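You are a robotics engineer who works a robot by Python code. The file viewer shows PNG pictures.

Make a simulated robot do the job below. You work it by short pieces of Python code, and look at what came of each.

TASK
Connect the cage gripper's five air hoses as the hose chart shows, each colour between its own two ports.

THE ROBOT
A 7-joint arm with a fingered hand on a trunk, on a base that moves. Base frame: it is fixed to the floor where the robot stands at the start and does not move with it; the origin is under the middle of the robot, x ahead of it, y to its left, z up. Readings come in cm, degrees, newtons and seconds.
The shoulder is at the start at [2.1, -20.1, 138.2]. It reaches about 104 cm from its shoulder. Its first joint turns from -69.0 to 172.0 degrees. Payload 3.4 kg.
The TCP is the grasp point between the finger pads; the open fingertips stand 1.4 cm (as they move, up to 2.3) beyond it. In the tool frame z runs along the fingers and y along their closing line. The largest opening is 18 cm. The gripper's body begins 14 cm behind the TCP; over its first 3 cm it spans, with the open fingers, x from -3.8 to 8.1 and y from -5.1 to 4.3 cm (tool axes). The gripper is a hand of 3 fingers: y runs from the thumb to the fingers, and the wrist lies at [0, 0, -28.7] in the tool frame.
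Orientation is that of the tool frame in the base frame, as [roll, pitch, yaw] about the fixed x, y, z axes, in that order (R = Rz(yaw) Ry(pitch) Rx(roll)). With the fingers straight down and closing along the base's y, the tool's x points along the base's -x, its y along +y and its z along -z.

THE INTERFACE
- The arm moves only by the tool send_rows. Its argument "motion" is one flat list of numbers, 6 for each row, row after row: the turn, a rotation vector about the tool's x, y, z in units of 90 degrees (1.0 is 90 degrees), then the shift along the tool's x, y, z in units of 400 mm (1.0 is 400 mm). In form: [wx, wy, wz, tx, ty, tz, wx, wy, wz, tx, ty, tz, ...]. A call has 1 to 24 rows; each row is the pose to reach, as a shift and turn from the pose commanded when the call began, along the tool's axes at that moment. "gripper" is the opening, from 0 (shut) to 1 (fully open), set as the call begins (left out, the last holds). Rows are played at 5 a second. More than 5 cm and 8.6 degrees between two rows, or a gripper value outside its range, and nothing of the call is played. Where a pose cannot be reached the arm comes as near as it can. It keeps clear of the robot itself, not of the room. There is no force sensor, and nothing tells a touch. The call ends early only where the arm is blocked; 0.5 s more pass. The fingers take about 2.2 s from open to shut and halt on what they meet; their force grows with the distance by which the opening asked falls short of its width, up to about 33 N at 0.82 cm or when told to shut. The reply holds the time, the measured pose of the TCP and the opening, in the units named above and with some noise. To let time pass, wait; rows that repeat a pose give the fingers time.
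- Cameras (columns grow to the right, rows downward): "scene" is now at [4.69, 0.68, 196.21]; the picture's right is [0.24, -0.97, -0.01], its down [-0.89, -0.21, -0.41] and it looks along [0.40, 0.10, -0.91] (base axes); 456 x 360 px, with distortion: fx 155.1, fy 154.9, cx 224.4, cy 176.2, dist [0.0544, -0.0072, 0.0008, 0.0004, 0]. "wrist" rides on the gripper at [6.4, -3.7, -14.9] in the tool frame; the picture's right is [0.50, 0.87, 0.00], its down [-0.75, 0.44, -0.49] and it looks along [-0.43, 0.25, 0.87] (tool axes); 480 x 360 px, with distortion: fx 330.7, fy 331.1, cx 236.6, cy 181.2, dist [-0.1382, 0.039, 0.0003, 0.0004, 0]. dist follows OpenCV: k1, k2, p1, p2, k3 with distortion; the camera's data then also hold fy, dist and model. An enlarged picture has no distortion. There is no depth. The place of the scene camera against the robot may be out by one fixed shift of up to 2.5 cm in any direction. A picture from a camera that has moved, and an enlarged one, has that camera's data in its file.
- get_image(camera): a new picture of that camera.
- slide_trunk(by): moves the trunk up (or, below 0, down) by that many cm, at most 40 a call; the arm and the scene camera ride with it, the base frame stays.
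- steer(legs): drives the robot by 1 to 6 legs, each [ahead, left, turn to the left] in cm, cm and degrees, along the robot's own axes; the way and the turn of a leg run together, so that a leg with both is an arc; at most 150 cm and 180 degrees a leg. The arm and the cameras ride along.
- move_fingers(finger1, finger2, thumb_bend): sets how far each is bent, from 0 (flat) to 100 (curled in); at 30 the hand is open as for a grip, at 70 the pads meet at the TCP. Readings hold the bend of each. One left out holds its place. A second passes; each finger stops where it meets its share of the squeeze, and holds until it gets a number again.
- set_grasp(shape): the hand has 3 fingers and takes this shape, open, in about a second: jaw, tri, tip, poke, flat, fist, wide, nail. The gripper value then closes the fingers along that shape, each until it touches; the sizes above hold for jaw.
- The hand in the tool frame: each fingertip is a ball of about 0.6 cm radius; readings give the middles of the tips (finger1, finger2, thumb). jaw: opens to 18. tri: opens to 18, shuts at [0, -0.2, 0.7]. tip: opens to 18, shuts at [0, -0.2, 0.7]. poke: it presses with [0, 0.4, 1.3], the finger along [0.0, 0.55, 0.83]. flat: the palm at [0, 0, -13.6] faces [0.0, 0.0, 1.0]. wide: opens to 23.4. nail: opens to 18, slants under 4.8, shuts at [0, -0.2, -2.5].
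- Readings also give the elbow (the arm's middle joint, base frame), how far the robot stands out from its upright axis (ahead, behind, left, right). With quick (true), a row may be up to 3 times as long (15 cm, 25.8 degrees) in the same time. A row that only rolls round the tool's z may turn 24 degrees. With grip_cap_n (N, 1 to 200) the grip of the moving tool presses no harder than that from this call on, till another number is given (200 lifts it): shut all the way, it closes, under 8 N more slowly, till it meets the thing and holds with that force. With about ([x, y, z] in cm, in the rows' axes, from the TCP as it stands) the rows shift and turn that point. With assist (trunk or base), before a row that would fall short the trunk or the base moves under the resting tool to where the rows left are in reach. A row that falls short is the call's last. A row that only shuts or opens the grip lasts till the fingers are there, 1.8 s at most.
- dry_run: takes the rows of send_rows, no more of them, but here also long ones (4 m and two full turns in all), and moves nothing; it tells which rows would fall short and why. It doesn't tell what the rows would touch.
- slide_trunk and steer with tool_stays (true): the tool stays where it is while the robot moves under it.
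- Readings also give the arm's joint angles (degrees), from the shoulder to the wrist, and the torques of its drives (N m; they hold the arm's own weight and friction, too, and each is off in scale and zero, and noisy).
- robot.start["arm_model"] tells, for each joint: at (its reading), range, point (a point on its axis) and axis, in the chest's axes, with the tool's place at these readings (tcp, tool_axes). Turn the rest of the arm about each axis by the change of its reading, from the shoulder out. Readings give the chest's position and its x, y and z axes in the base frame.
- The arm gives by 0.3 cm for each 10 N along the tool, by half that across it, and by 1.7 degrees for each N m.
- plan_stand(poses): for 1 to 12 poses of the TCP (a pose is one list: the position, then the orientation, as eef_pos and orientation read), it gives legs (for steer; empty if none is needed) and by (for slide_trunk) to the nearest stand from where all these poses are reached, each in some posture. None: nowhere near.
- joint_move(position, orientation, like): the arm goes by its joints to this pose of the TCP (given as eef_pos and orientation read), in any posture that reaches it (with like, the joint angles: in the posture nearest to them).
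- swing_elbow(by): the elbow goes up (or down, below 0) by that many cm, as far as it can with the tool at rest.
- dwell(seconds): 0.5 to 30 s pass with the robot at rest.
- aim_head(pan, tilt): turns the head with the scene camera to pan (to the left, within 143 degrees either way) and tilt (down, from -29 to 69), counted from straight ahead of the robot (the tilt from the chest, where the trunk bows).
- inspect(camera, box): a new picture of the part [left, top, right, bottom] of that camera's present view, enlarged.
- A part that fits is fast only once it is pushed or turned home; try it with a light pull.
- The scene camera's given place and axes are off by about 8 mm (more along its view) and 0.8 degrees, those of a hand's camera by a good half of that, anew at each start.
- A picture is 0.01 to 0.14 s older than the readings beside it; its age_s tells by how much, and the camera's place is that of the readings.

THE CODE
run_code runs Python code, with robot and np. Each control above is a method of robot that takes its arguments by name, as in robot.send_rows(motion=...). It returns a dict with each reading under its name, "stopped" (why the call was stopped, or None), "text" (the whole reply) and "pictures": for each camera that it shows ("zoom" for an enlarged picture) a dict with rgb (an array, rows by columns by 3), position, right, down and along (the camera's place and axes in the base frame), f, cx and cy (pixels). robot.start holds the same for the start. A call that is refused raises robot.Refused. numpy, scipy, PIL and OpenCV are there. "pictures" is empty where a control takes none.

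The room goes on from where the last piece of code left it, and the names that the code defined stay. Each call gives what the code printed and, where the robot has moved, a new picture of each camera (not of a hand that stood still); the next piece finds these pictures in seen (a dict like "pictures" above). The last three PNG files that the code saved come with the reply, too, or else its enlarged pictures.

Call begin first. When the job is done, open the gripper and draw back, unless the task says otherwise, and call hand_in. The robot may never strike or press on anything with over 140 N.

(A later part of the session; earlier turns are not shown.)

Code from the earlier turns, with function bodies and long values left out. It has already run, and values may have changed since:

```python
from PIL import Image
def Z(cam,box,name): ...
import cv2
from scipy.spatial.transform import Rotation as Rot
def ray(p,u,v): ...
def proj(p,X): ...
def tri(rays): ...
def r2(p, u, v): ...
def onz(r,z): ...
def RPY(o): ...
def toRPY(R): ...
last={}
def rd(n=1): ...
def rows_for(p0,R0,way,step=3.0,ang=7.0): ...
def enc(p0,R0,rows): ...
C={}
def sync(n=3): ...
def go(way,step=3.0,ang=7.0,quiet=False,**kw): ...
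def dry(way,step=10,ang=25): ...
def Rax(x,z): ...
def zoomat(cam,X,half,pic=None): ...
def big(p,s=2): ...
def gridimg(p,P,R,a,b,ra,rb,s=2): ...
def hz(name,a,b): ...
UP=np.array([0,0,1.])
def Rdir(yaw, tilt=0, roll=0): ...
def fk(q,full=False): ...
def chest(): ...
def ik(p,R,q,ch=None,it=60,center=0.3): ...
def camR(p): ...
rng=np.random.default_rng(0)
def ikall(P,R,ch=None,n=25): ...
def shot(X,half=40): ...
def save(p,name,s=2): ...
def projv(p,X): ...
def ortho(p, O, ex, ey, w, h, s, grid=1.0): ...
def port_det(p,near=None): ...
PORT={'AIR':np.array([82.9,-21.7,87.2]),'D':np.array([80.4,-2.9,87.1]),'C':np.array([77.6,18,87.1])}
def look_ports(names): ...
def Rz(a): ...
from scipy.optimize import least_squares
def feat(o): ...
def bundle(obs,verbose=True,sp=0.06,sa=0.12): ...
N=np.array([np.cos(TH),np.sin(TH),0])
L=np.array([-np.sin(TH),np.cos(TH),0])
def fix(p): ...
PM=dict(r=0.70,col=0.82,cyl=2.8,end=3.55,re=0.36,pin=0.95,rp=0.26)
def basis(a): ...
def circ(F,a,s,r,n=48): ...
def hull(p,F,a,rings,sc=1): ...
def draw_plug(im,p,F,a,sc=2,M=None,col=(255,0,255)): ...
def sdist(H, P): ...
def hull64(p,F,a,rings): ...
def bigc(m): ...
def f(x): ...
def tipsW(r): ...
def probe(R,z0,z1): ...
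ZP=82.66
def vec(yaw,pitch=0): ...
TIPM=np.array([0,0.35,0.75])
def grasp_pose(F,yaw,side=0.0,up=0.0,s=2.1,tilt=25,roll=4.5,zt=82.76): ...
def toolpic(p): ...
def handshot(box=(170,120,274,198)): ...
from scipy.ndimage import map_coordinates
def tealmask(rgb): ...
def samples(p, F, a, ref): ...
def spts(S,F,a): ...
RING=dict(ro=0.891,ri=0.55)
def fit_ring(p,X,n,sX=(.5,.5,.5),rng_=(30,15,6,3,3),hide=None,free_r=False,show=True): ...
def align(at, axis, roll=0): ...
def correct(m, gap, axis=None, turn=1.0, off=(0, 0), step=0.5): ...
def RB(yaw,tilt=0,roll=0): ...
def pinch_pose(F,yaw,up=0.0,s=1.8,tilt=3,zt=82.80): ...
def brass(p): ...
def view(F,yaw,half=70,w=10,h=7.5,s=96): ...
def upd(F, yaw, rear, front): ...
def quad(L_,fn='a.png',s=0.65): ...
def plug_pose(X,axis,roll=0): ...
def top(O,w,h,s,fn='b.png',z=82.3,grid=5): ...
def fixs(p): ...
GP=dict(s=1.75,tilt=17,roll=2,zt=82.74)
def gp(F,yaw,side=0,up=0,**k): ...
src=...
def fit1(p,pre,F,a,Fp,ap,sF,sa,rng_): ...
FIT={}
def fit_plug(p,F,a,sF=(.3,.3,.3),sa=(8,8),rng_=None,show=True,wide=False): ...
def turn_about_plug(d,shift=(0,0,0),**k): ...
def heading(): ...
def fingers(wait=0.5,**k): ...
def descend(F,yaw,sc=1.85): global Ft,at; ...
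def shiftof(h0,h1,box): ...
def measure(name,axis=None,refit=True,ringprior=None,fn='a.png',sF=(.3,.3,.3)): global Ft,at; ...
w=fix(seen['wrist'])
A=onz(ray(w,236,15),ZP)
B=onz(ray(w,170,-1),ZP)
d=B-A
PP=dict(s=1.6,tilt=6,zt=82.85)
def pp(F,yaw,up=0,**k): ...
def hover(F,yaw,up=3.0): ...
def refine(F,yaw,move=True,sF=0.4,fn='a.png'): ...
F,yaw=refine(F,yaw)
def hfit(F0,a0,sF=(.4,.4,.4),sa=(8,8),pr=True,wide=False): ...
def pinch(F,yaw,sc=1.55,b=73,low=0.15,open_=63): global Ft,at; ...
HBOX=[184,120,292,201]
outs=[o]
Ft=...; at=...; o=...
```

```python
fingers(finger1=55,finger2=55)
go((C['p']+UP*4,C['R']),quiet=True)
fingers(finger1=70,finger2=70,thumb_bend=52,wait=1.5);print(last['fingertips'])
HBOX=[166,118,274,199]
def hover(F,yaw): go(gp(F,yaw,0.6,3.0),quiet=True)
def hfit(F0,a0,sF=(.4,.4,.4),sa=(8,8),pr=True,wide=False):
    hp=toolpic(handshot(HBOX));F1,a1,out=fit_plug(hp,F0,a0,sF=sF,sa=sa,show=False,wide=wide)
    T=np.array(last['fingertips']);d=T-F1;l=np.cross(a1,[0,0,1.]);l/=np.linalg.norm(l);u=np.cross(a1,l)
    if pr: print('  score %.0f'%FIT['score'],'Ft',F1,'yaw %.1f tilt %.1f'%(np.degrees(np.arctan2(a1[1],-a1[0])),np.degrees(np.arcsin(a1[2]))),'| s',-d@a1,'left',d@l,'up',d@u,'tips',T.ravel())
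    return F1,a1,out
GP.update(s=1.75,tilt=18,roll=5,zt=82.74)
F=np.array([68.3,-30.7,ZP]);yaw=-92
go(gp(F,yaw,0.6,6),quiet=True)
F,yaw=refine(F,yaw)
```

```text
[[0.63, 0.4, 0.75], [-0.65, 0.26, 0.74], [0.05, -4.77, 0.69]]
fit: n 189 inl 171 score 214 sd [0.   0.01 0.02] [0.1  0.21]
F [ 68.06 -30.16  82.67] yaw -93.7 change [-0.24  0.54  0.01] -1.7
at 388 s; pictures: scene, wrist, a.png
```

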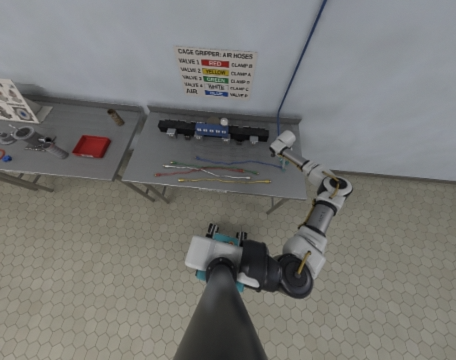

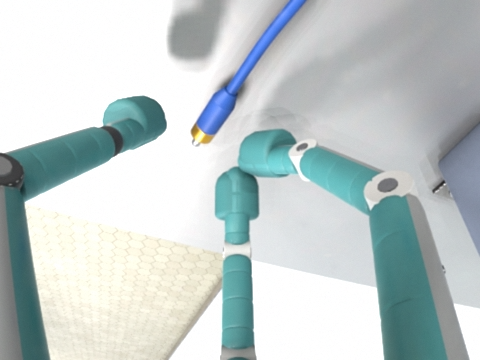

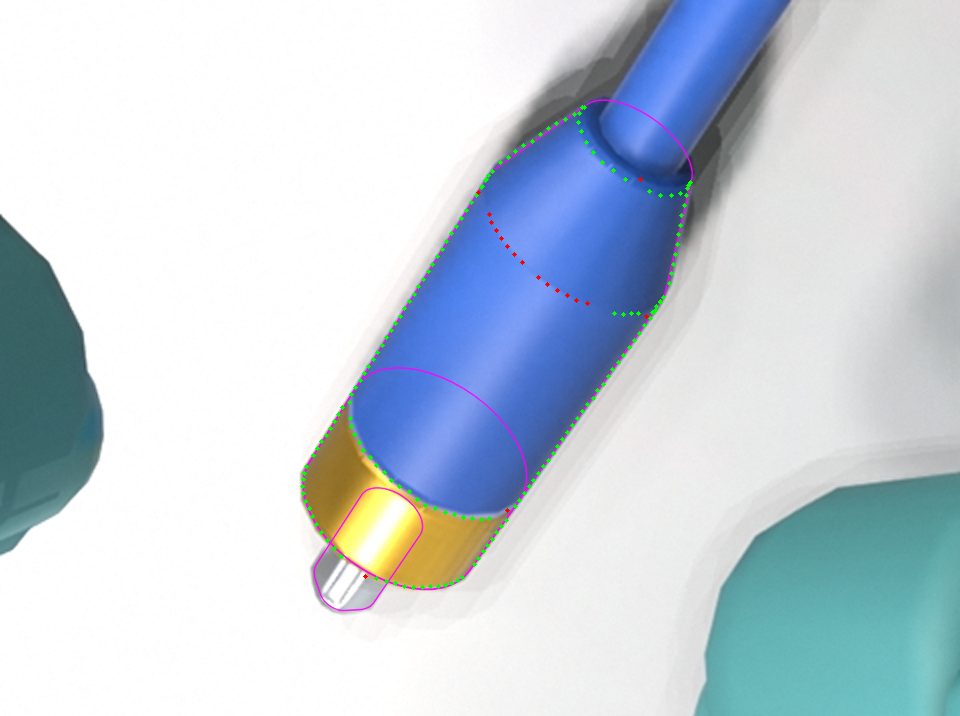

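```python
def grip3(F,yaw,sc=1.85,b=67,low=0.12,open_=58):
    global Ft,at
    fingers(thumb_bend=open_)
    go(gp(F,yaw,0.3,1.0),quiet=True);go(gp(F,yaw,0.3,0.35),step=0.7,quiet=True);robot.dwell(seconds=0.5)
    Ft,at,o0=hfit(C['R'].T@(F-C['p']),C['R'].T@vec(yaw),sF=(.3,.3,.08),sa=(3,1))
    a=C['R']@at;a[2]=0;a/=np.linalg.norm(a);l=np.cross(UP,a)
    M=C['R']@(TIPM-Ft);sh=a*(-M@a-sc)-l*(M@l-1.25);print('shift',sh)
    go((C['p']+sh,C['R']),quiet=True);Ft=Ft-C['R'].T@sh
    fingers(thumb_bend=62);t0=np.array(last['joint torques'])
    go((C['p']-UP*(0.35+low),C['R']),step=0.25,quiet=True);Ft=Ft+C['R'].T@UP*0.4;print('dtq',np.array(last['joint torques'])-t0,tipsW(last)[:,2])
    Ft,at,o1=hfit(Ft,at,sF=(.2,.2,.15))
    fingers(thumb_bend=b,wait=1);print(last['bend'])
    Ft,at,o2=hfit(Ft+[0,0.1,0.0],at,sF=(.2,.2,.15),wide=True)
    return [o1,o2]
outs=grip3(F,yaw)
for dz in (1.5,2,2):
    go((C['p']+UP*dz,C['R']),step=0.5,quiet=True);robot.dwell(seconds=1);Ft,at,o=hfit(Ft,at)
    if dz==1.5: outs.append(o)
quad(outs+[o])
```

```text
score 216 Ft [-1.73 -1.26  1.54] yaw -0.3 tilt 17.2 | s [2.49 1.27 1.97] left [ 1.65  1.52 -2.29] up [0.05 0.44 0.27] tips [ 0.63  0.4   0.75 -0.65  0.26  0.74  0.08 -3.55  0.69]
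shift [-0.33 -0.02  0.  ]
dtq [-2.26 -0.51 -0.54 -0.05  0.32  0.43 -0.01] [82.84 83.23 82.81]
  score 165 Ft [-1.69 -0.91  1.38] yaw 0.2 tilt 18.8 | s [2.4  1.19 1.86] left [ 1.32  1.17 -1.53] up [-0.15  0.27  0.06] tips [ 0.63  0.4   0.75 -0.65  0.26  0.74  0.04 -2.45  0.72]
[70.0, 70.0, 66.0]
  score 118 Ft [-1.67 -0.8   1.45] yaw 0.8 tilt 18.2 | s [2.25 1.24 1.7 ] left [ 1.11  1.01 -1.09] up [-0.    0.3  -0.12] tips [ 0.49  0.28  0.75 -0.57  0.2   0.78 -0.03 -1.91  1.03]
  score 110 Ft [-1.75 -0.71  1.69] yaw 2.5 tilt 17.7 | s [2.54 1.45 1.91] left [ 1.72  1.67 -0.62] up [0.21 0.49 0.2 ] tips [ 0.68  0.91  0.72 -0.45  0.91  0.78 -0.02 -1.4   0.92]
  score 110 Ft [-1.72 -0.72  1.62] yaw 2.8 tilt 17.7 | s [2.47 1.25 1.89] left [ 1.08  0.93 -1.11] up [0.19 0.56 0.11] tips [ 0.63  0.24  0.69 -0.65  0.16  0.71 -0.01 -1.92  0.94]
  score 110 Ft [-1.73 -0.72  1.62] yaw 2.9 tilt 17.0 | s [2.48 1.25 1.9 ] left [ 1.08  0.93 -1.11] up [0.21 0.57 0.13] tips [ 0.63  0.24  0.69 -0.65  0.16  0.71 -0.01 -1.92  0.94]
at 403 s; pictures: scene, wrist, a.png
```

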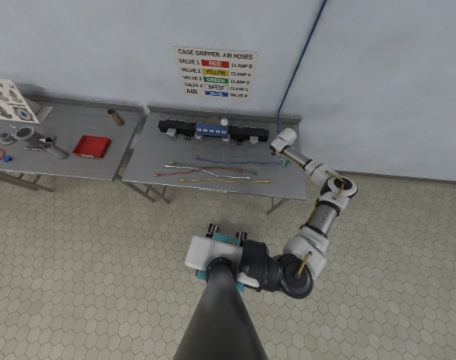

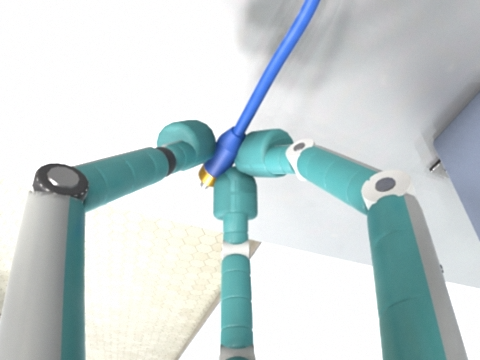

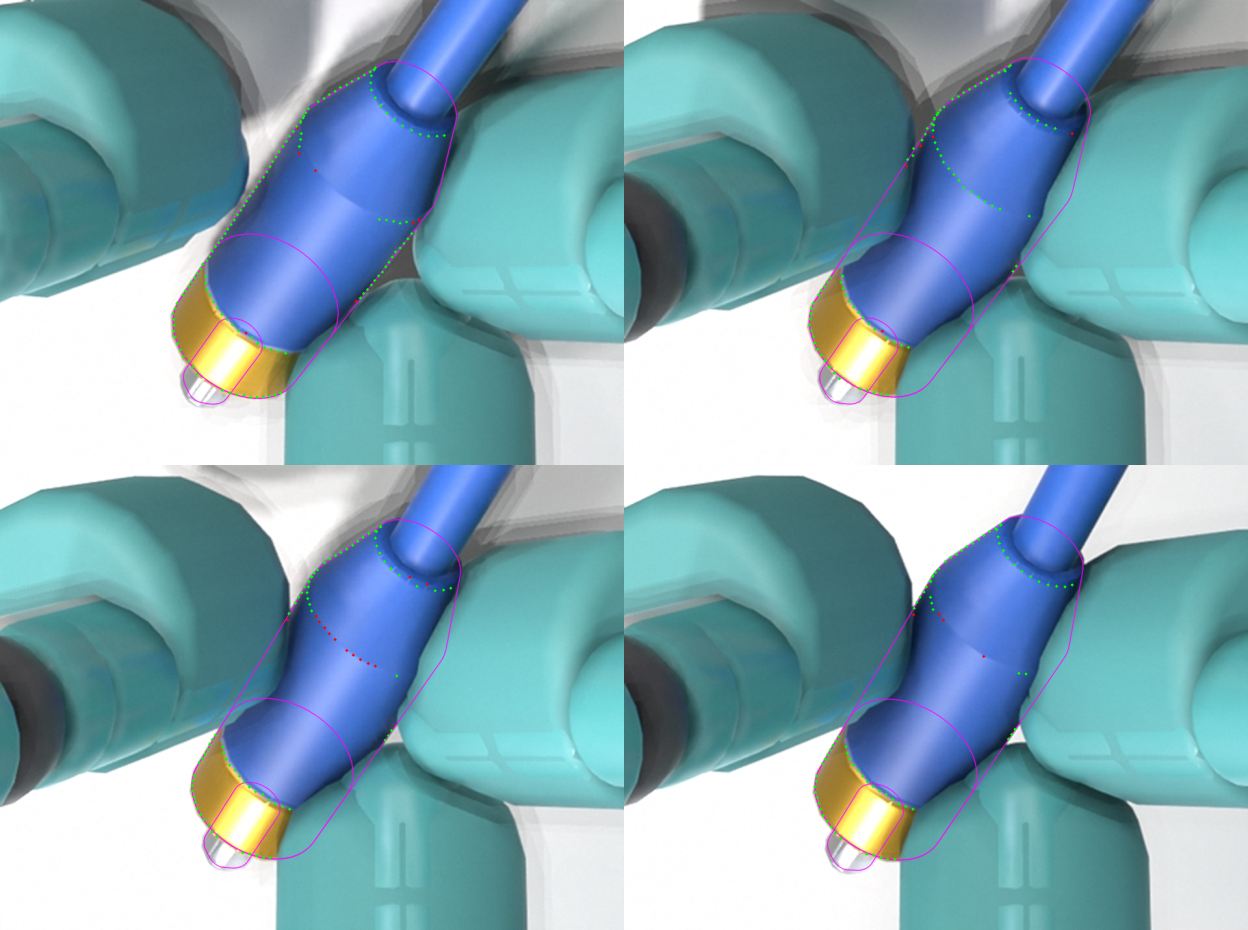

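```python
def pose_at(X,yaw,pitch=0,roll=0): return plug_pose(X,vec(yaw,pitch),roll)
def carry(pts,step=1.0,ang=3,lim=8,outs=None):
    global Ft,at
    a0=at.copy()
    for X,y in pts:
        go(pose_at(X,*np.atleast_1d(y)),step=step,ang=ang,quiet=True);r=robot.dwell(seconds=1);last.update(r)
        F1,a1,o=hfit(Ft,at)
        if outs is not None: outs.append(o)
        if FIT['score']<45: print('LOST?');return False
        Ft,at=F1,a1
        if np.degrees(np.arccos(at@a0))>lim: print('turned in the hand');return False
    return True
outs=[]
ok=carry([([68,-41,86],-85),([68,-39,86],-60),([69,-35,86],-40),([70.5,-31,86],-20),([72,-27,86],-5),([74,-23.5,86],8)],outs=outs)
quad(outs,s=0.45);top([65,10],90,50,10);
```

```text
score 116 Ft [-1.79 -0.72  1.68] yaw 2.3 tilt 15.3 | s [2.55 1.32 1.95] left [ 1.05  0.92 -1.13] up [0.33 0.65 0.23] tips [ 0.63  0.24  0.69 -0.65  0.16  0.71 -0.01 -1.92  0.94]
  score 118 Ft [-1.85 -0.73  1.74] yaw 1.5 tilt 14.0 | s [2.53 1.39 2.  ] left [ 0.94  0.92 -1.14] up [0.52 0.71 0.32] tips [ 0.51  0.15  0.62 -0.65  0.16  0.71 -0.01 -1.92  0.94]
  score 124 Ft [-1.83 -0.73  1.7 ] yaw 1.5 tilt 13.9 | s [2.51 1.36 1.98] left [ 0.94  0.92 -1.14] up [0.5  0.69 0.3 ] tips [ 0.51  0.15  0.62 -0.65  0.16  0.71 -0.01 -1.92  0.94]
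  score 125 Ft [-1.84 -0.74  1.73] yaw 1.0 tilt 13.8 | s [2.53 1.39 1.99] left [ 0.94  0.92 -1.14] up [0.52 0.71 0.32] tips [ 0.51  0.15  0.62 -0.65  0.16  0.71 -0.01 -1.92  0.94]
  score 122 Ft [-1.88 -0.72  1.69] yaw 1.5 tilt 11.2 | s [2.53 1.38 2.01] left [ 0.94  0.92 -1.15] up [0.59 0.72 0.36] tips [ 0.51  0.15  0.62 -0.65  0.16  0.71 -0.01 -1.92  0.94]
  score 117 Ft [-1.89 -0.72  1.6 ] yaw 1.4 tilt 7.8 | s [2.49 1.33 1.98] left [ 0.93  0.91 -1.15] up [0.65 0.71 0.39] tips [ 0.51  0.15  0.62 -0.65  0.16  0.71 -0.01 -1.92  0.94]
turned in the hand
at 423 s; pictures: scene, wrist, a.png, b.png
```

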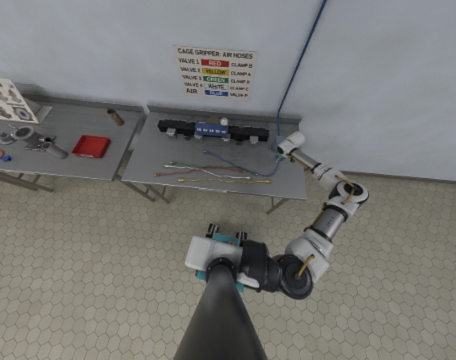

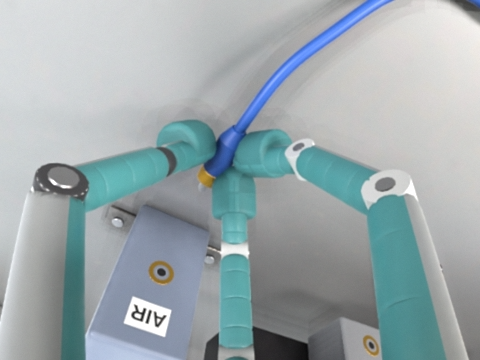

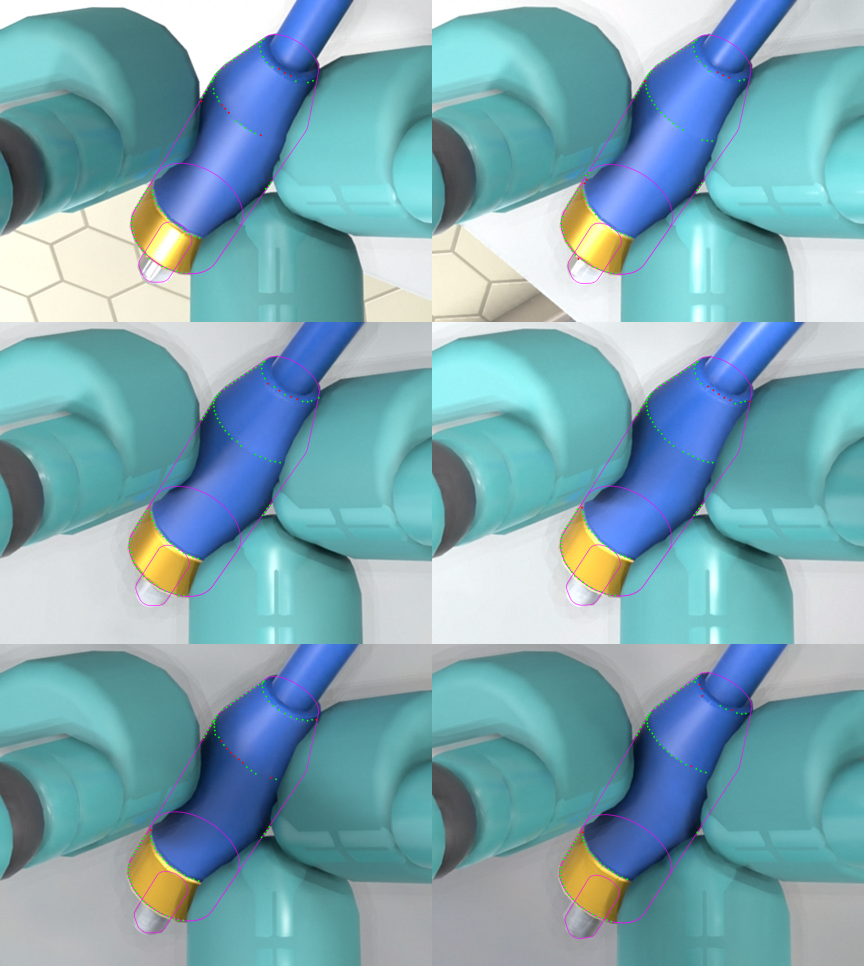

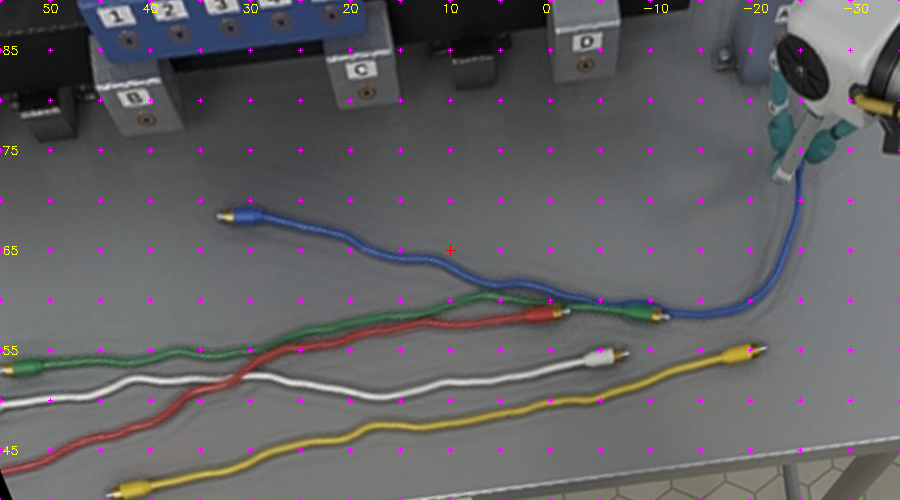

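```python
hs=[handshot(HBOX)]
for i in range(4):
    r=robot.dwell(seconds=1);hs.append(handshot(HBOX));print(r['t'],r['fingertips'],r['bend'])
for h in hs[1:]: print(shiftof(hs[0],h,(140,220,200,320)),shiftof(hs[0],h,(270,30,350,90)),shiftof(hs[0],h,(20,20,200,150)),shiftof(hs[0],h,(350,100,470,250)))
Ft,at,o=hfit(Ft,at);Image.fromarray(o).save('a.png')
```

```text
424.5 [[0.51, 0.15, 0.62], [-0.65, 0.16, 0.71], [-0.01, -1.92, 0.94]] [70.0, 70.0, 67.0]
425.5 [[0.51, 0.15, 0.62], [-0.65, 0.16, 0.71], [-0.01, -1.92, 0.94]] [70.0, 70.0, 67.0]
426.5 [[0.51, 0.15, 0.62], [-0.65, 0.16, 0.71], [-0.01, -1.92, 0.94]] [70.0, 70.0, 67.0]
427.5 [[0.51, 0.15, 0.62], [-0.65, 0.16, 0.71], [-0.01, -1.92, 0.94]] [70.0, 70.0, 67.0]
[-0.02  0.02] [-0.39  0.08] [-0.01  0.03] [ 0.05 -0.05]
[-0.04  0.01] [-0.33  0.06] [-0.02  0.01] [ 0.03 -0.04]
[-0.04  0.01] [-0.22  0.05] [0.03 0.01] [ 0.04 -0.03]
[-0.04 -0.01] [-0.31  0.05] [-0.  0.] [ 0.01 -0.04]
  score 119 Ft [-1.98 -0.7   1.75] yaw 1.4 tilt 7.1 | s [2.59 1.42 2.08] left [ 0.91  0.89 -1.17] up [0.81 0.87 0.55] tips [ 0.51  0.15  0.62 -0.65  0.16  0.71 -0.01 -1.92  0.94]
at 427 s; pictures: scene, wrist, a.png
```

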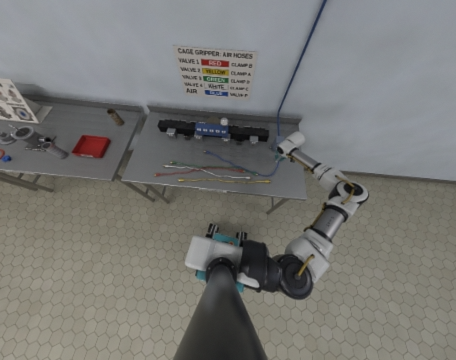

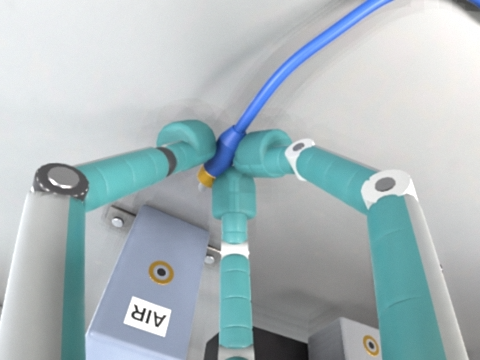

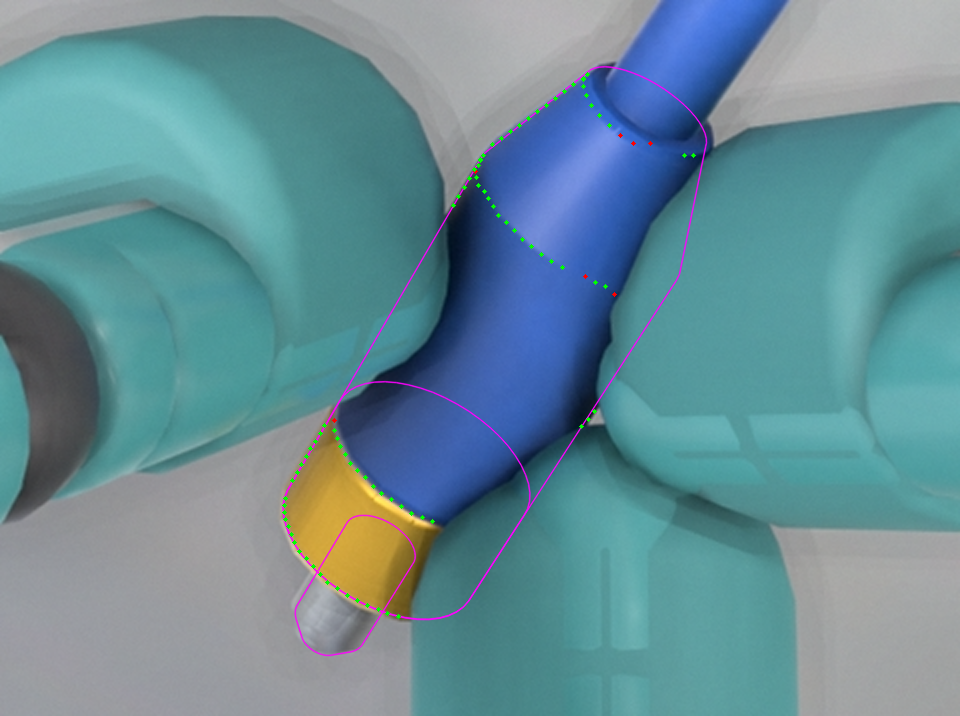

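```python
src=src.replace("x[3:]/np.radians(sa)]","x[3:]/np.radians(sa),extra(*pose(x))]")
exec(src)
AXP={}
def extra(F,a):
    if not AXP: return np.zeros(1)
    return np.array([((F-AXP['pt'])@a-AXP['s'])/AXP['sd']])
AXP.update(pt=np.array([0,-1.92,0.9]),s=1.88,sd=0.02)
Ft,at,o=hfit(Ft,at)
def tip_pose(T,axis,pitch=0,dyaw=0,roll=0):
    y=np.degrees(np.arctan2(axis[1],axis[0]));a=vec(y+dyaw,pitch)
    return plug_pose(np.array(T)-a*PM['pin'],a,roll)
go(tip_pose(PORT['AIR']-N*2.5,N,7),step=0.5,ang=1.5)
m=measure('AIR')
```

```text
score 119 Ft [-1.98 -0.7   1.75] yaw 1.4 tilt 7.1 | s [2.59 1.42 2.08] left [ 0.91  0.89 -1.17] up [0.81 0.87 0.55] tips [ 0.51  0.15  0.62 -0.65  0.16  0.71 -0.01 -1.92  0.94]
at [75.82, -22.25, 88.55] err [-0.14 -0.11 -0.06] [ 0.09  0.38 -0.09] w 0.7 q [88.3, 32.9, -104.3, 74.6, 83.2, -62.8, -51.7]
fit: n 91 inl 86 score 117 sd [0.02 0.01 0.03] [0.12 0.3 ]
  plug moved in hand [ 0.18 -0.07 -0.29] [ 0.2  -0.42  1.53] tips [[0.51, 0.15, 0.62], [-0.65, 0.16, 0.71], [-0.01, -1.92, 0.94]]
ring: n 144 inl 144 med 0.26 sd [0.02 0.01 0.03] dri -0.000
  port - collar (ahead,left,up): ring [ 3.65 -0.06 -0.03]  by map [ 3.71 -0.05  0.18]  plug dir (left,up) deg [-0.52  4.95]  port seen at [ 81.69 -22.08  87.3 ]
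at 430 s; pictures: scene, wrist, a.png
```

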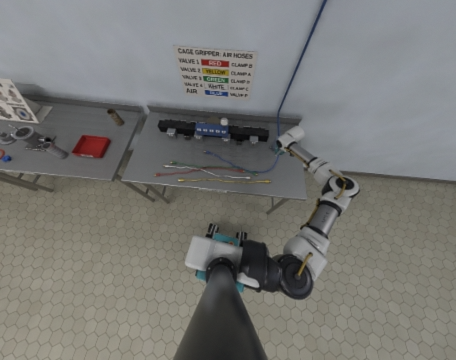

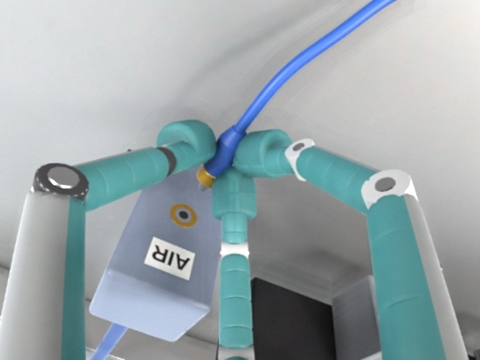

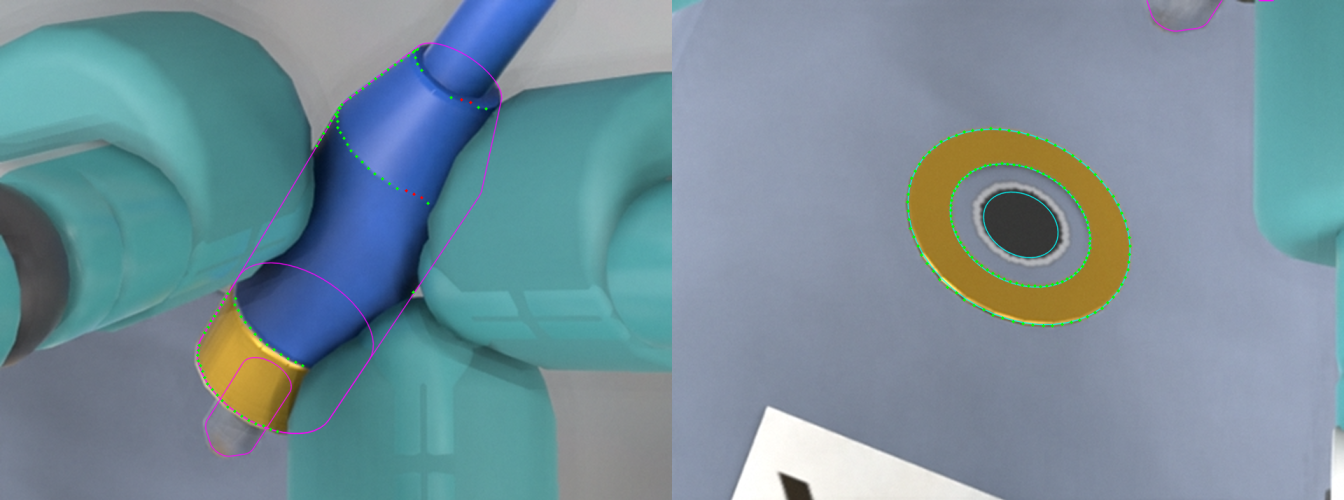

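```python
src=src.replace("s=least_squares(f,x,x_scale=0.01,max_nfev=15);x=s.x","xs=x.copy();s=least_squares(lambda q:f(xs+q),np.zeros(5),x_scale=0.05,max_nfev=20);x=xs+s.x")
exec(src)
B3=np.array(basis(N))
def tiperr(m): return m['d']-m['aw']*PM['pin']
def nudge(d,step=0.3,**k): return go((C['p']+B3.T@np.array(d,float),C['R']),step=step,quiet=True,**k)
m=measure('AIR');e=tiperr(m);print('tip err',e)
nudge([e[0]-0.5,e[1],e[2]],step=0.4)
m=measure('AIR');e=tiperr(m);print('tip err',e)
```

```text
fit: n 92 inl 89 score 120 sd [0.02 0.01 0.03] [0.13 0.29]
  plug moved in hand [ 0.    0.   -0.01] [0.01 0.07 0.03] tips [[0.51, 0.15, 0.62], [-0.65, 0.16, 0.71], [-0.01, -1.92, 0.94]]
ring: n 144 inl 141 med 0.26 sd [0.02 0.01 0.03] dri -0.000
  port - collar (ahead,left,up): ring [ 3.67 -0.05 -0.04]  by map [ 3.71 -0.04  0.16]  plug dir (left,up) deg [-0.45  4.92]  port seen at [ 81.71 -22.08  87.3 ]
tip err [ 2.75 -0.04 -0.12]
fit: n 92 inl 88 score 119 sd [0.02 0.01 0.03] [0.12 0.29]
  plug moved in hand [-0.  0.  0.] [-0.02 -0.05 -0.11] tips [[0.51, 0.15, 0.62], [-0.67, 0.1, 0.61], [-0.01, -1.92, 0.94]]
ring: n 108 inl 105 med 0.74 sd [0.02 0.01 0.03] dri -0.000
  port - collar (ahead,left,up): ring [1.41 0.05 0.06]  by map [1.41 0.05 0.05]  plug dir (left,up) deg [-0.45  5.1 ]  port seen at [ 81.74 -22.06  87.52]
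tip err [ 0.49  0.06 -0.02]
at 433 s; pictures: scene, wrist, a.png
```

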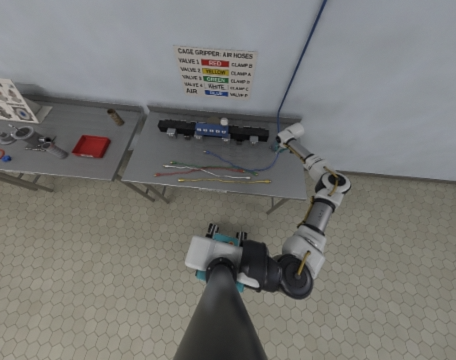

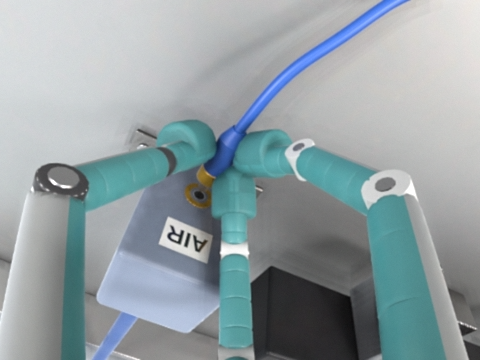

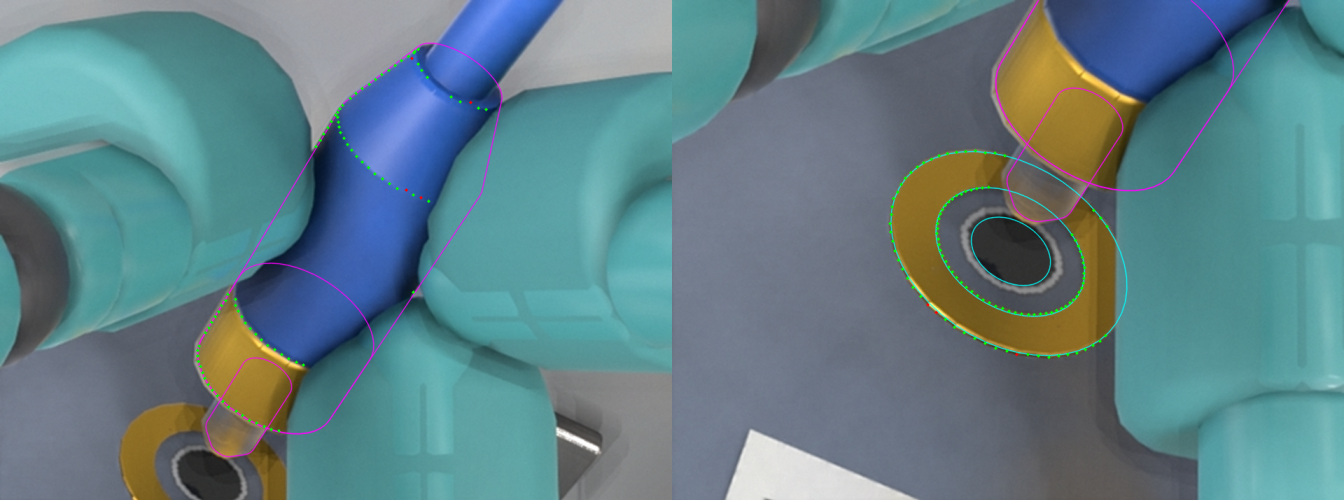

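```python
def fit_ring(p,X,n,sX=(.5,.5,.5),rng_=(30,15,6,3,3),hide=None,show=True):
    X0=np.array(X,float);n,e1,e2=basis(np.array(n,float));x=np.zeros(3)
    im=cv2.GaussianBlur(p['rgb'].astype(np.float32),(0,0),0.8);ch=(im[...,0]-im[...,2])/(im.sum(2)+30)
    bad=tealmask(p['rgb'])
    if hide is not None:
        for rings in ([(0,PM['r']),(PM['cyl'],PM['r']),(PM['end'],PM['re'])],[(0,PM['rp']),(-PM['pin'],PM['rp'])]):
            cv2.fillConvexPoly(bad,np.round(hull(p,hide[0],hide[1],rings)).astype(np.int32),1)
    bad=cv2.dilate(bad,np.ones((11,11)));H,W=bad.shape
    t=np.linspace(0,2*np.pi,72,endpoint=False);D=np.outer(np.cos(t),e1)+np.outer(np.sin(t),e2);D=np.vstack([D,D]);T=np.cross(n,D)
    inner=np.r_[np.zeros(72),np.ones(72)]
    def pts(x): return X0+x[:3]+D*np.where(inner>0,RING['ri'],RING['ro'])[:,None]
    ii=lambda Y:(np.clip(Y[:,1],0,H-1).astype(int),np.clip(Y[:,0],0,W-1).astype(int))
    for k in rng_:
        P=pts(x);uv=np.c_[projv(p,P)];tg=np.c_[projv(p,P+0.01*T)]-uv;tg/=np.linalg.norm(tg,axis=1)[:,None];nn=np.c_[-tg[:,1],tg[:,0]]
        nn*=np.sign(((np.c_[projv(p,P+0.01*D)]-uv)*nn).sum(1))[:,None]*np.where(inner>0,1,-1)[:,None]
        d=np.arange(-k-1,k+1.01,0.25);Q=uv[:,None]+nn[:,None]*d[None,:,None]
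        G=map_coordinates(ch,[Q[...,1],Q[...,0]],order=1,mode='nearest');g=G[:,8:]-G[:,:-8];d=d[4:-4]
        j=np.argmax(g*(1-0.3*(d/k)**2),1);gm=g[np.arange(len(j)),j];Y=uv+nn*d[j][:,None]
        ok=(gm>0.05)&(bad[ii(Y)]==0)&(j>0)&(j<len(d)-1)&(uv[:,0]>3)&(uv[:,0]<W-3)&(uv[:,1]>3)&(uv[:,1]<H-3)
        def f(x):
            e=((np.c_[projv(p,pts(x))]-Y)*nn).sum(1)[ok];c=max(1.0,k/4)
            return np.r_[e*np.sqrt(np.log1p((e/c)**2+1e-12)/((e/c)**2+1e-12)),x[:3]/np.array(sX)]
        xs=x.copy();s=least_squares(lambda q:f(xs+q),np.zeros(3),x_scale=0.05);x=xs+s.x
    e=((np.c_[projv(p,pts(x))]-Y)*nn).sum(1)[ok];sd=np.sqrt(np.diag(np.linalg.inv(s.jac.T@s.jac)))
    out=big(p).copy()
    for r_ in (RING['ro'],RING['ri'],0.3):
        cv2.polylines(out,[np.round(hull(p,X0+x[:3],n,[(0,r_)],2)*8).astype(np.int32)],True,(0,255,255),1,cv2.LINE_AA,3)
    for y,ee in zip(Y[ok],e): cv2.circle(out,tuple(int(round(q)) for q in (y+.5)*2-.5),2,(0,255,0) if abs(ee)<1.5 else (255,0,0),-1)
    if show: print('ring: n',len(e),'inl',(abs(e)<1.5).sum(),'med %.2f'%(np.median(abs(e)) if len(e) else -1),'sd',sd[:3])
    return X0+x[:3],out,int((abs(e)<1.5).sum())
m=measure('AIR');e=tiperr(m);print('tip err',e)
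NB=[160,150,240,210]
seq=[handshot(NB)]
nudge([0.3,e[1]*0.7,e[2]*0.7]);robot.dwell(seconds=0.5);seq.append(handshot(NB))
for i in range(2):
    nudge([0.25,0,0]);r=robot.dwell(seconds=0.5);seq.append(handshot(NB));print(r['fingertips'],r['joint torques'])
quad([h['rgb'] for h in seq],s=1.2)
```

```text
fit: n 92 inl 89 score 119 sd [0.02 0.01 0.03] [0.12 0.29]
  plug moved in hand [-0. -0.  0.] [-0.   -0.01 -0.  ] tips [[0.51, 0.15, 0.62], [-0.67, 0.1, 0.61], [-0.01, -1.92, 0.94]]
ring: n 108 inl 100 med 0.75 sd [0.02 0.01 0.03]
  port - collar (ahead,left,up): ring [1.43 0.06 0.04]  by map [1.42 0.06 0.05]  plug dir (left,up) deg [-0.46  5.11]  port seen at [ 81.76 -22.06  87.49]
tip err [ 0.52  0.07 -0.05]
[[0.52, 0.29, 0.64], [-0.46, 0.16, 0.62], [-0.05, -1.14, 0.89]] [29.5, 1.13, 8.59, -3.56, -2.28, 1.82, 0.08]
[[0.67, 0.25, 0.84], [-0.27, 0.06, 0.42], [-0.05, -1.14, 0.89]] [31.32, 1.48, 9.82, -5.21, -3.07, 2.82, 0.22]
at 438 s; pictures: scene, wrist, a.png
```

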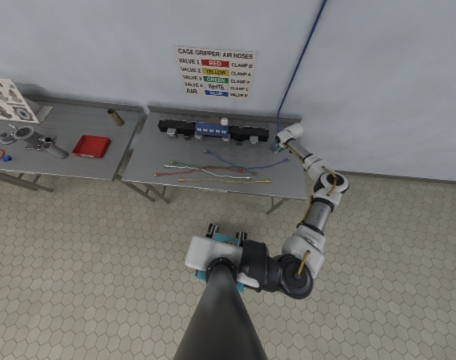

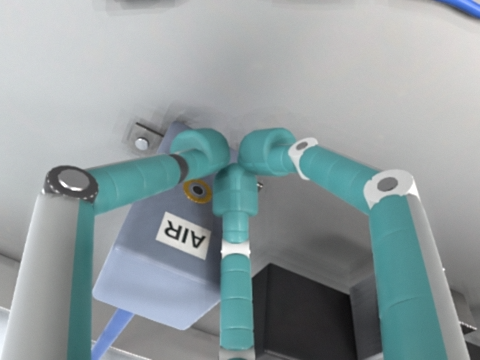

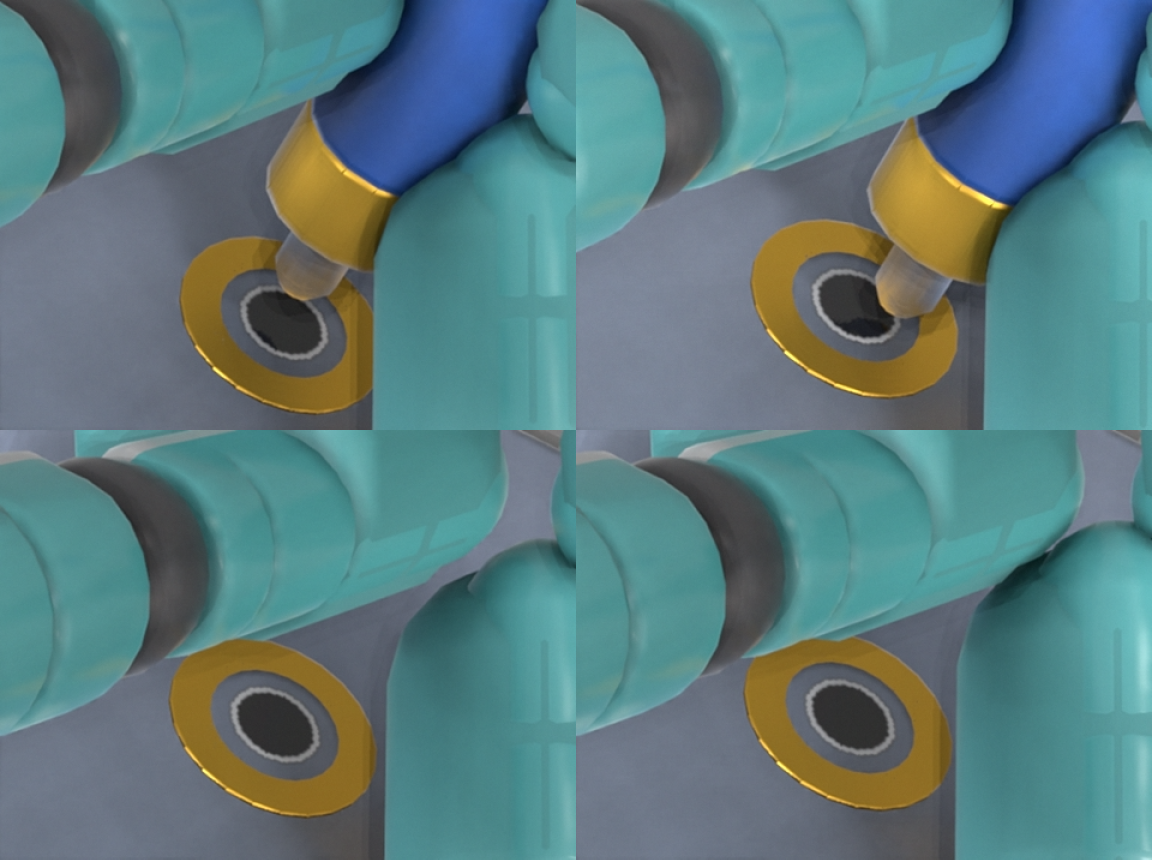

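```python
nudge([-3,0,0],step=1)
fingers(finger1=30,finger2=30,thumb_bend=30) if False else None
go((C['p']-N*5+UP*3,C['R']),quiet=True)
r=robot.set_grasp(shape='jaw');last.update(r)
go(([68,-22,96],Rdir(8,35)),quiet=True);robot.dwell(seconds=0.5)
w1=fix(shot(PORT['AIR']+UP*2,110))
im1=ortho(w1,PORT['AIR'],-L,UP,12,20,36)
go(([66,-3,96],Rdir(8,35)),quiet=True);robot.dwell(seconds=0.5)
w2=fix(shot(PORT['D']+UP*1,110))
im2=ortho(w2,PORT['D'],-L,UP,12,20,36)
Image.fromarray(np.hstack([im1,im2])).save('a.png')
```

```text
at 445 s; pictures: scene, wrist, a.png
```

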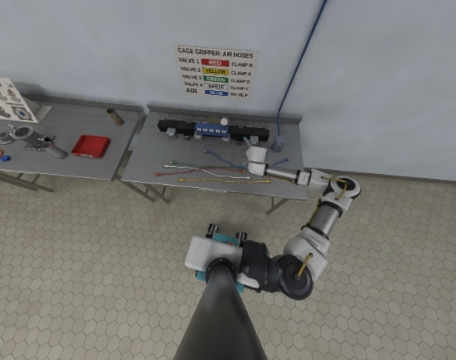

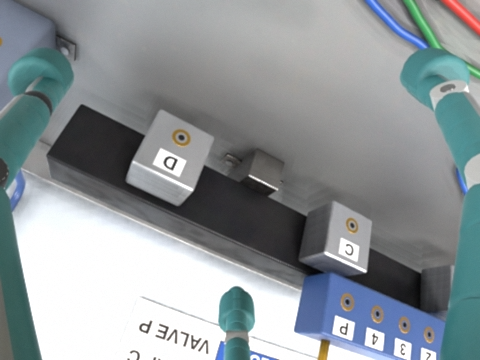

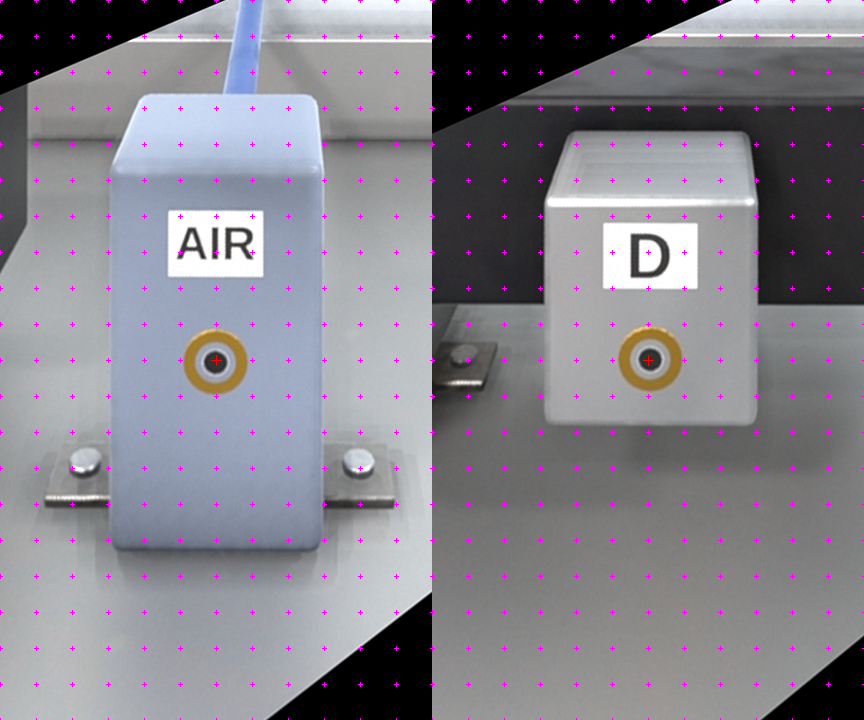

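```python
def RC(yaw,th=45,roll=0):
    f=vec(yaw);t=np.radians(th);z=f*np.sin(t)-UP*np.cos(t)
    return Rot.from_rotvec(f*np.radians(roll)).as_matrix()@Rax(np.cross(f,UP),z)
go(([60,-10,104],Rdir(8,20)),quiet=True)
top([65,0],90,50,10);
def chest_at(x,y,h,dz=0):
    R=Rz(h);return np.array([x,y,0])+R@np.array([1.2,-0.2,128.2+dz]),R@Rot.from_euler('y',1.2,degrees=True).as_matrix()
def best(P,R,ch,n=10):
    S=[]
    for i in range(n):
        q0=np.r_[rng.uniform(50,110),rng.uniform(10,60),rng.uniform(-120,-60),90,rng.uniform(-150,150),rng.uniform(-90,90),rng.uniform(-150,150)]
        q,e,m,el=ik(P,R,q0,ch,it=40)
        if e<0.05 and q[1]<90 and not any(np.abs(q-s[0])[4:].max()<50 for s in S): S.append((q,m,el))
    return [(np.round(s[0]).astype(int).tolist(),round(s[1]),round(s[2][2])) for s in sorted(S,key=lambda s:-s[1])]
for P,y in [([68,-27,83],-65),([62,-10,83],-90),([79,-22,87.5],8),([76,-3,87.5],8)]:
    print(P,y,best(P,RC(y),chest()))
for P,y in [([55,55,83],95),([60,30,83],60),([74,30,96],8)]:
    print(P,y,best(P,RC(y),chest_at(0,45,8)))
```

```text
[68, -27, 83] -65 [([70, 26, -102, 82, 38, -96, -48], 19, 115), ([30, -12, 5, 84, 128, 87, 54], 11, 97)]
[62, -10, 83] -90 [([78, -7, -111, 34, -114, 100, 134], 15, 119), ([76, -3, -113, 58, 70, -105, -24], 10, 117)]
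[79, -22, 87.5] 8 [([65, 45, -89, 89, 30, -42, -117], 55, 115), ([62, 43, -69, 74, -131, 43, 30], 33, 115), ([38, -18, 22, 81, -9, -69, 153], 5, 101)]
[76, -3, 87.5] 8 [([67, 28, -95, 91, 22, -57, -101], 51, 114), ([83, 25, -103, 78, -138, 48, 70], 26, 123)]
[55, 55, 83] 95 [([71, 40, -105, 81, -48, 36, -80], 42, 117), ([65, 42, -88, 101, 97, -40, 137], 35, 115)]
[60, 30, 83] 60 [([58, 69, -93, 92, -52, 22, -69], 52, 119), ([31, 68, -55, 112, 78, -33, 159], 13, 115), ([106, 58, -146, 109, 131, -2, 131], 1, 132)]
[74, 30, 96] 8 [([73, 58, -94, 112, 29, -57, -104], 32, 121), ([57, 54, -56, 99, -138, 62, 43], 26, 116), ([33, -20, 17, 104, -14, -85, 159], 3, 99)]
at 447 s; pictures: scene, wrist, b.png
```

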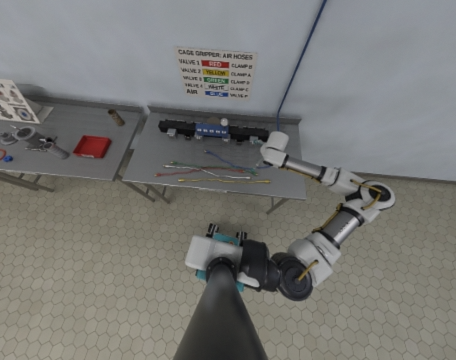

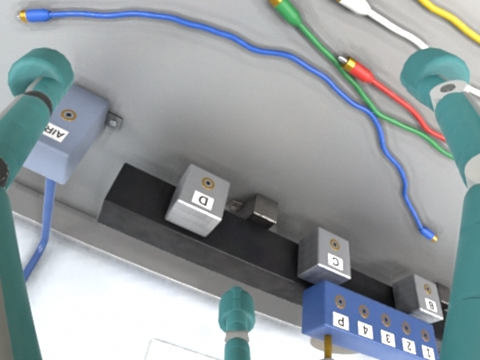

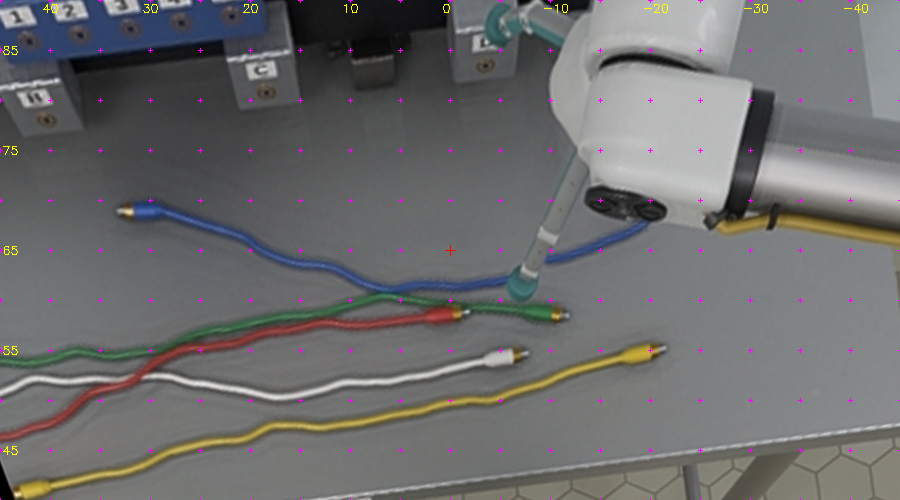

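```python
w=fix(seen['wrist']);A=onz(ray(w,52,15),ZP);B=onz(ray(w,23,16),ZP);print(A,B)
d=B-A;yaw=np.degrees(np.arctan2(d[1],d[0]));F=A+vec(yaw)*3.6;print(F,yaw)
for P,y in [(F,yaw),([68,-42,86],-85),([62,-10,83],-90),([79,-22,87.5],8),([76,-3,87.5],8)]:
    print(P,y,best(P,RC(y),chest_at(0,20,0)))
r=robot.steer(legs=[[0,20,0]]);last.update(r);print(r['robot x, y, heading'],r['stopped'],r['eef_pos']);sync(1)
CP=dict(s=1.9,th=45,zt=82.85)
PINCH=np.array([0,0.62,0.75])
def cpose(F,yaw,up=0,**k):
    k=dict(CP,**k);R=RC(yaw,k['th']);M=np.array(F,float)-vec(yaw)*k['s'];M[2]=k['zt']+up
    return M-R@PINCH,R
fingers(finger1=60,finger2=60,thumb_bend=45,wait=1)
go([([62,-15,100],RC(yaw,30)),cpose(F,yaw,10),cpose(F,yaw,3)])
v,o=view(F,yaw);Image.fromarray(o).save('a.png')
```

```text
[ 74.43 -28.92  82.66] [ 76.84 -31.98  82.66]
[ 76.65 -31.75  82.66] -51.910938600018845
[ 76.65 -31.75  82.66] -51.910938600018845 [([59, 41, -81, 63, 25, -65, -84], 50, 112), ([80, 39, -106, 49, -131, 53, 87], 33, 121), ([46, -6, 50, 67, 135, 52, 13], 17, 103)]
[68, -42, 86] -85 [([81, 39, -106, 38, -124, 71, 99], 36, 122), ([69, 43, -94, 57, 42, -80, -65], 35, 117), ([48, 24, -22, 45, -13, -83, -93], 32, 106)]
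[62, -10, 83] -90 [([83, 21, -112, 59, -117, 95, 135], 20, 122), ([80, 24, -115, 80, 63, -99, -25], 16, 120), ([35, -7, -13, 61, -44, -104, -84], 11, 98), ([33, -16, 12, 81, 115, 98, 70], 7, 98)]
[79, -22, 87.5] 8 [([69, 56, -89, 58, -82, 25, -12], 56, 119), ([75, 57, -104, 80, 53, -21, -137], 35, 121), ([47, -2, 37, 71, 3, -74, 137], 21, 103), ([95, 51, -142, 71, 7, -1, -73], 5, 128)]
[76, -3, 87.5] 8 [([64, 50, -91, 96, 27, -43, -114], 48, 116), ([77, 49, -94, 81, -129, 36, 45], 35, 121), ([33, -17, 19, 89, -6, -73, 153], 6, 98)]
[-0.16, 19.84, -0.2] None [59.78, 10.74, 103.96]
at [75.39, -29.96, 86.98] err [-0.04  0.22  0.16] [-0.36 -0.03  0.01] w 6.58 q [84.7, 43.9, -121.1, 76.9, 40.6, -62.8, -66.0]
at 456 s; pictures: scene, wrist, a.png
```

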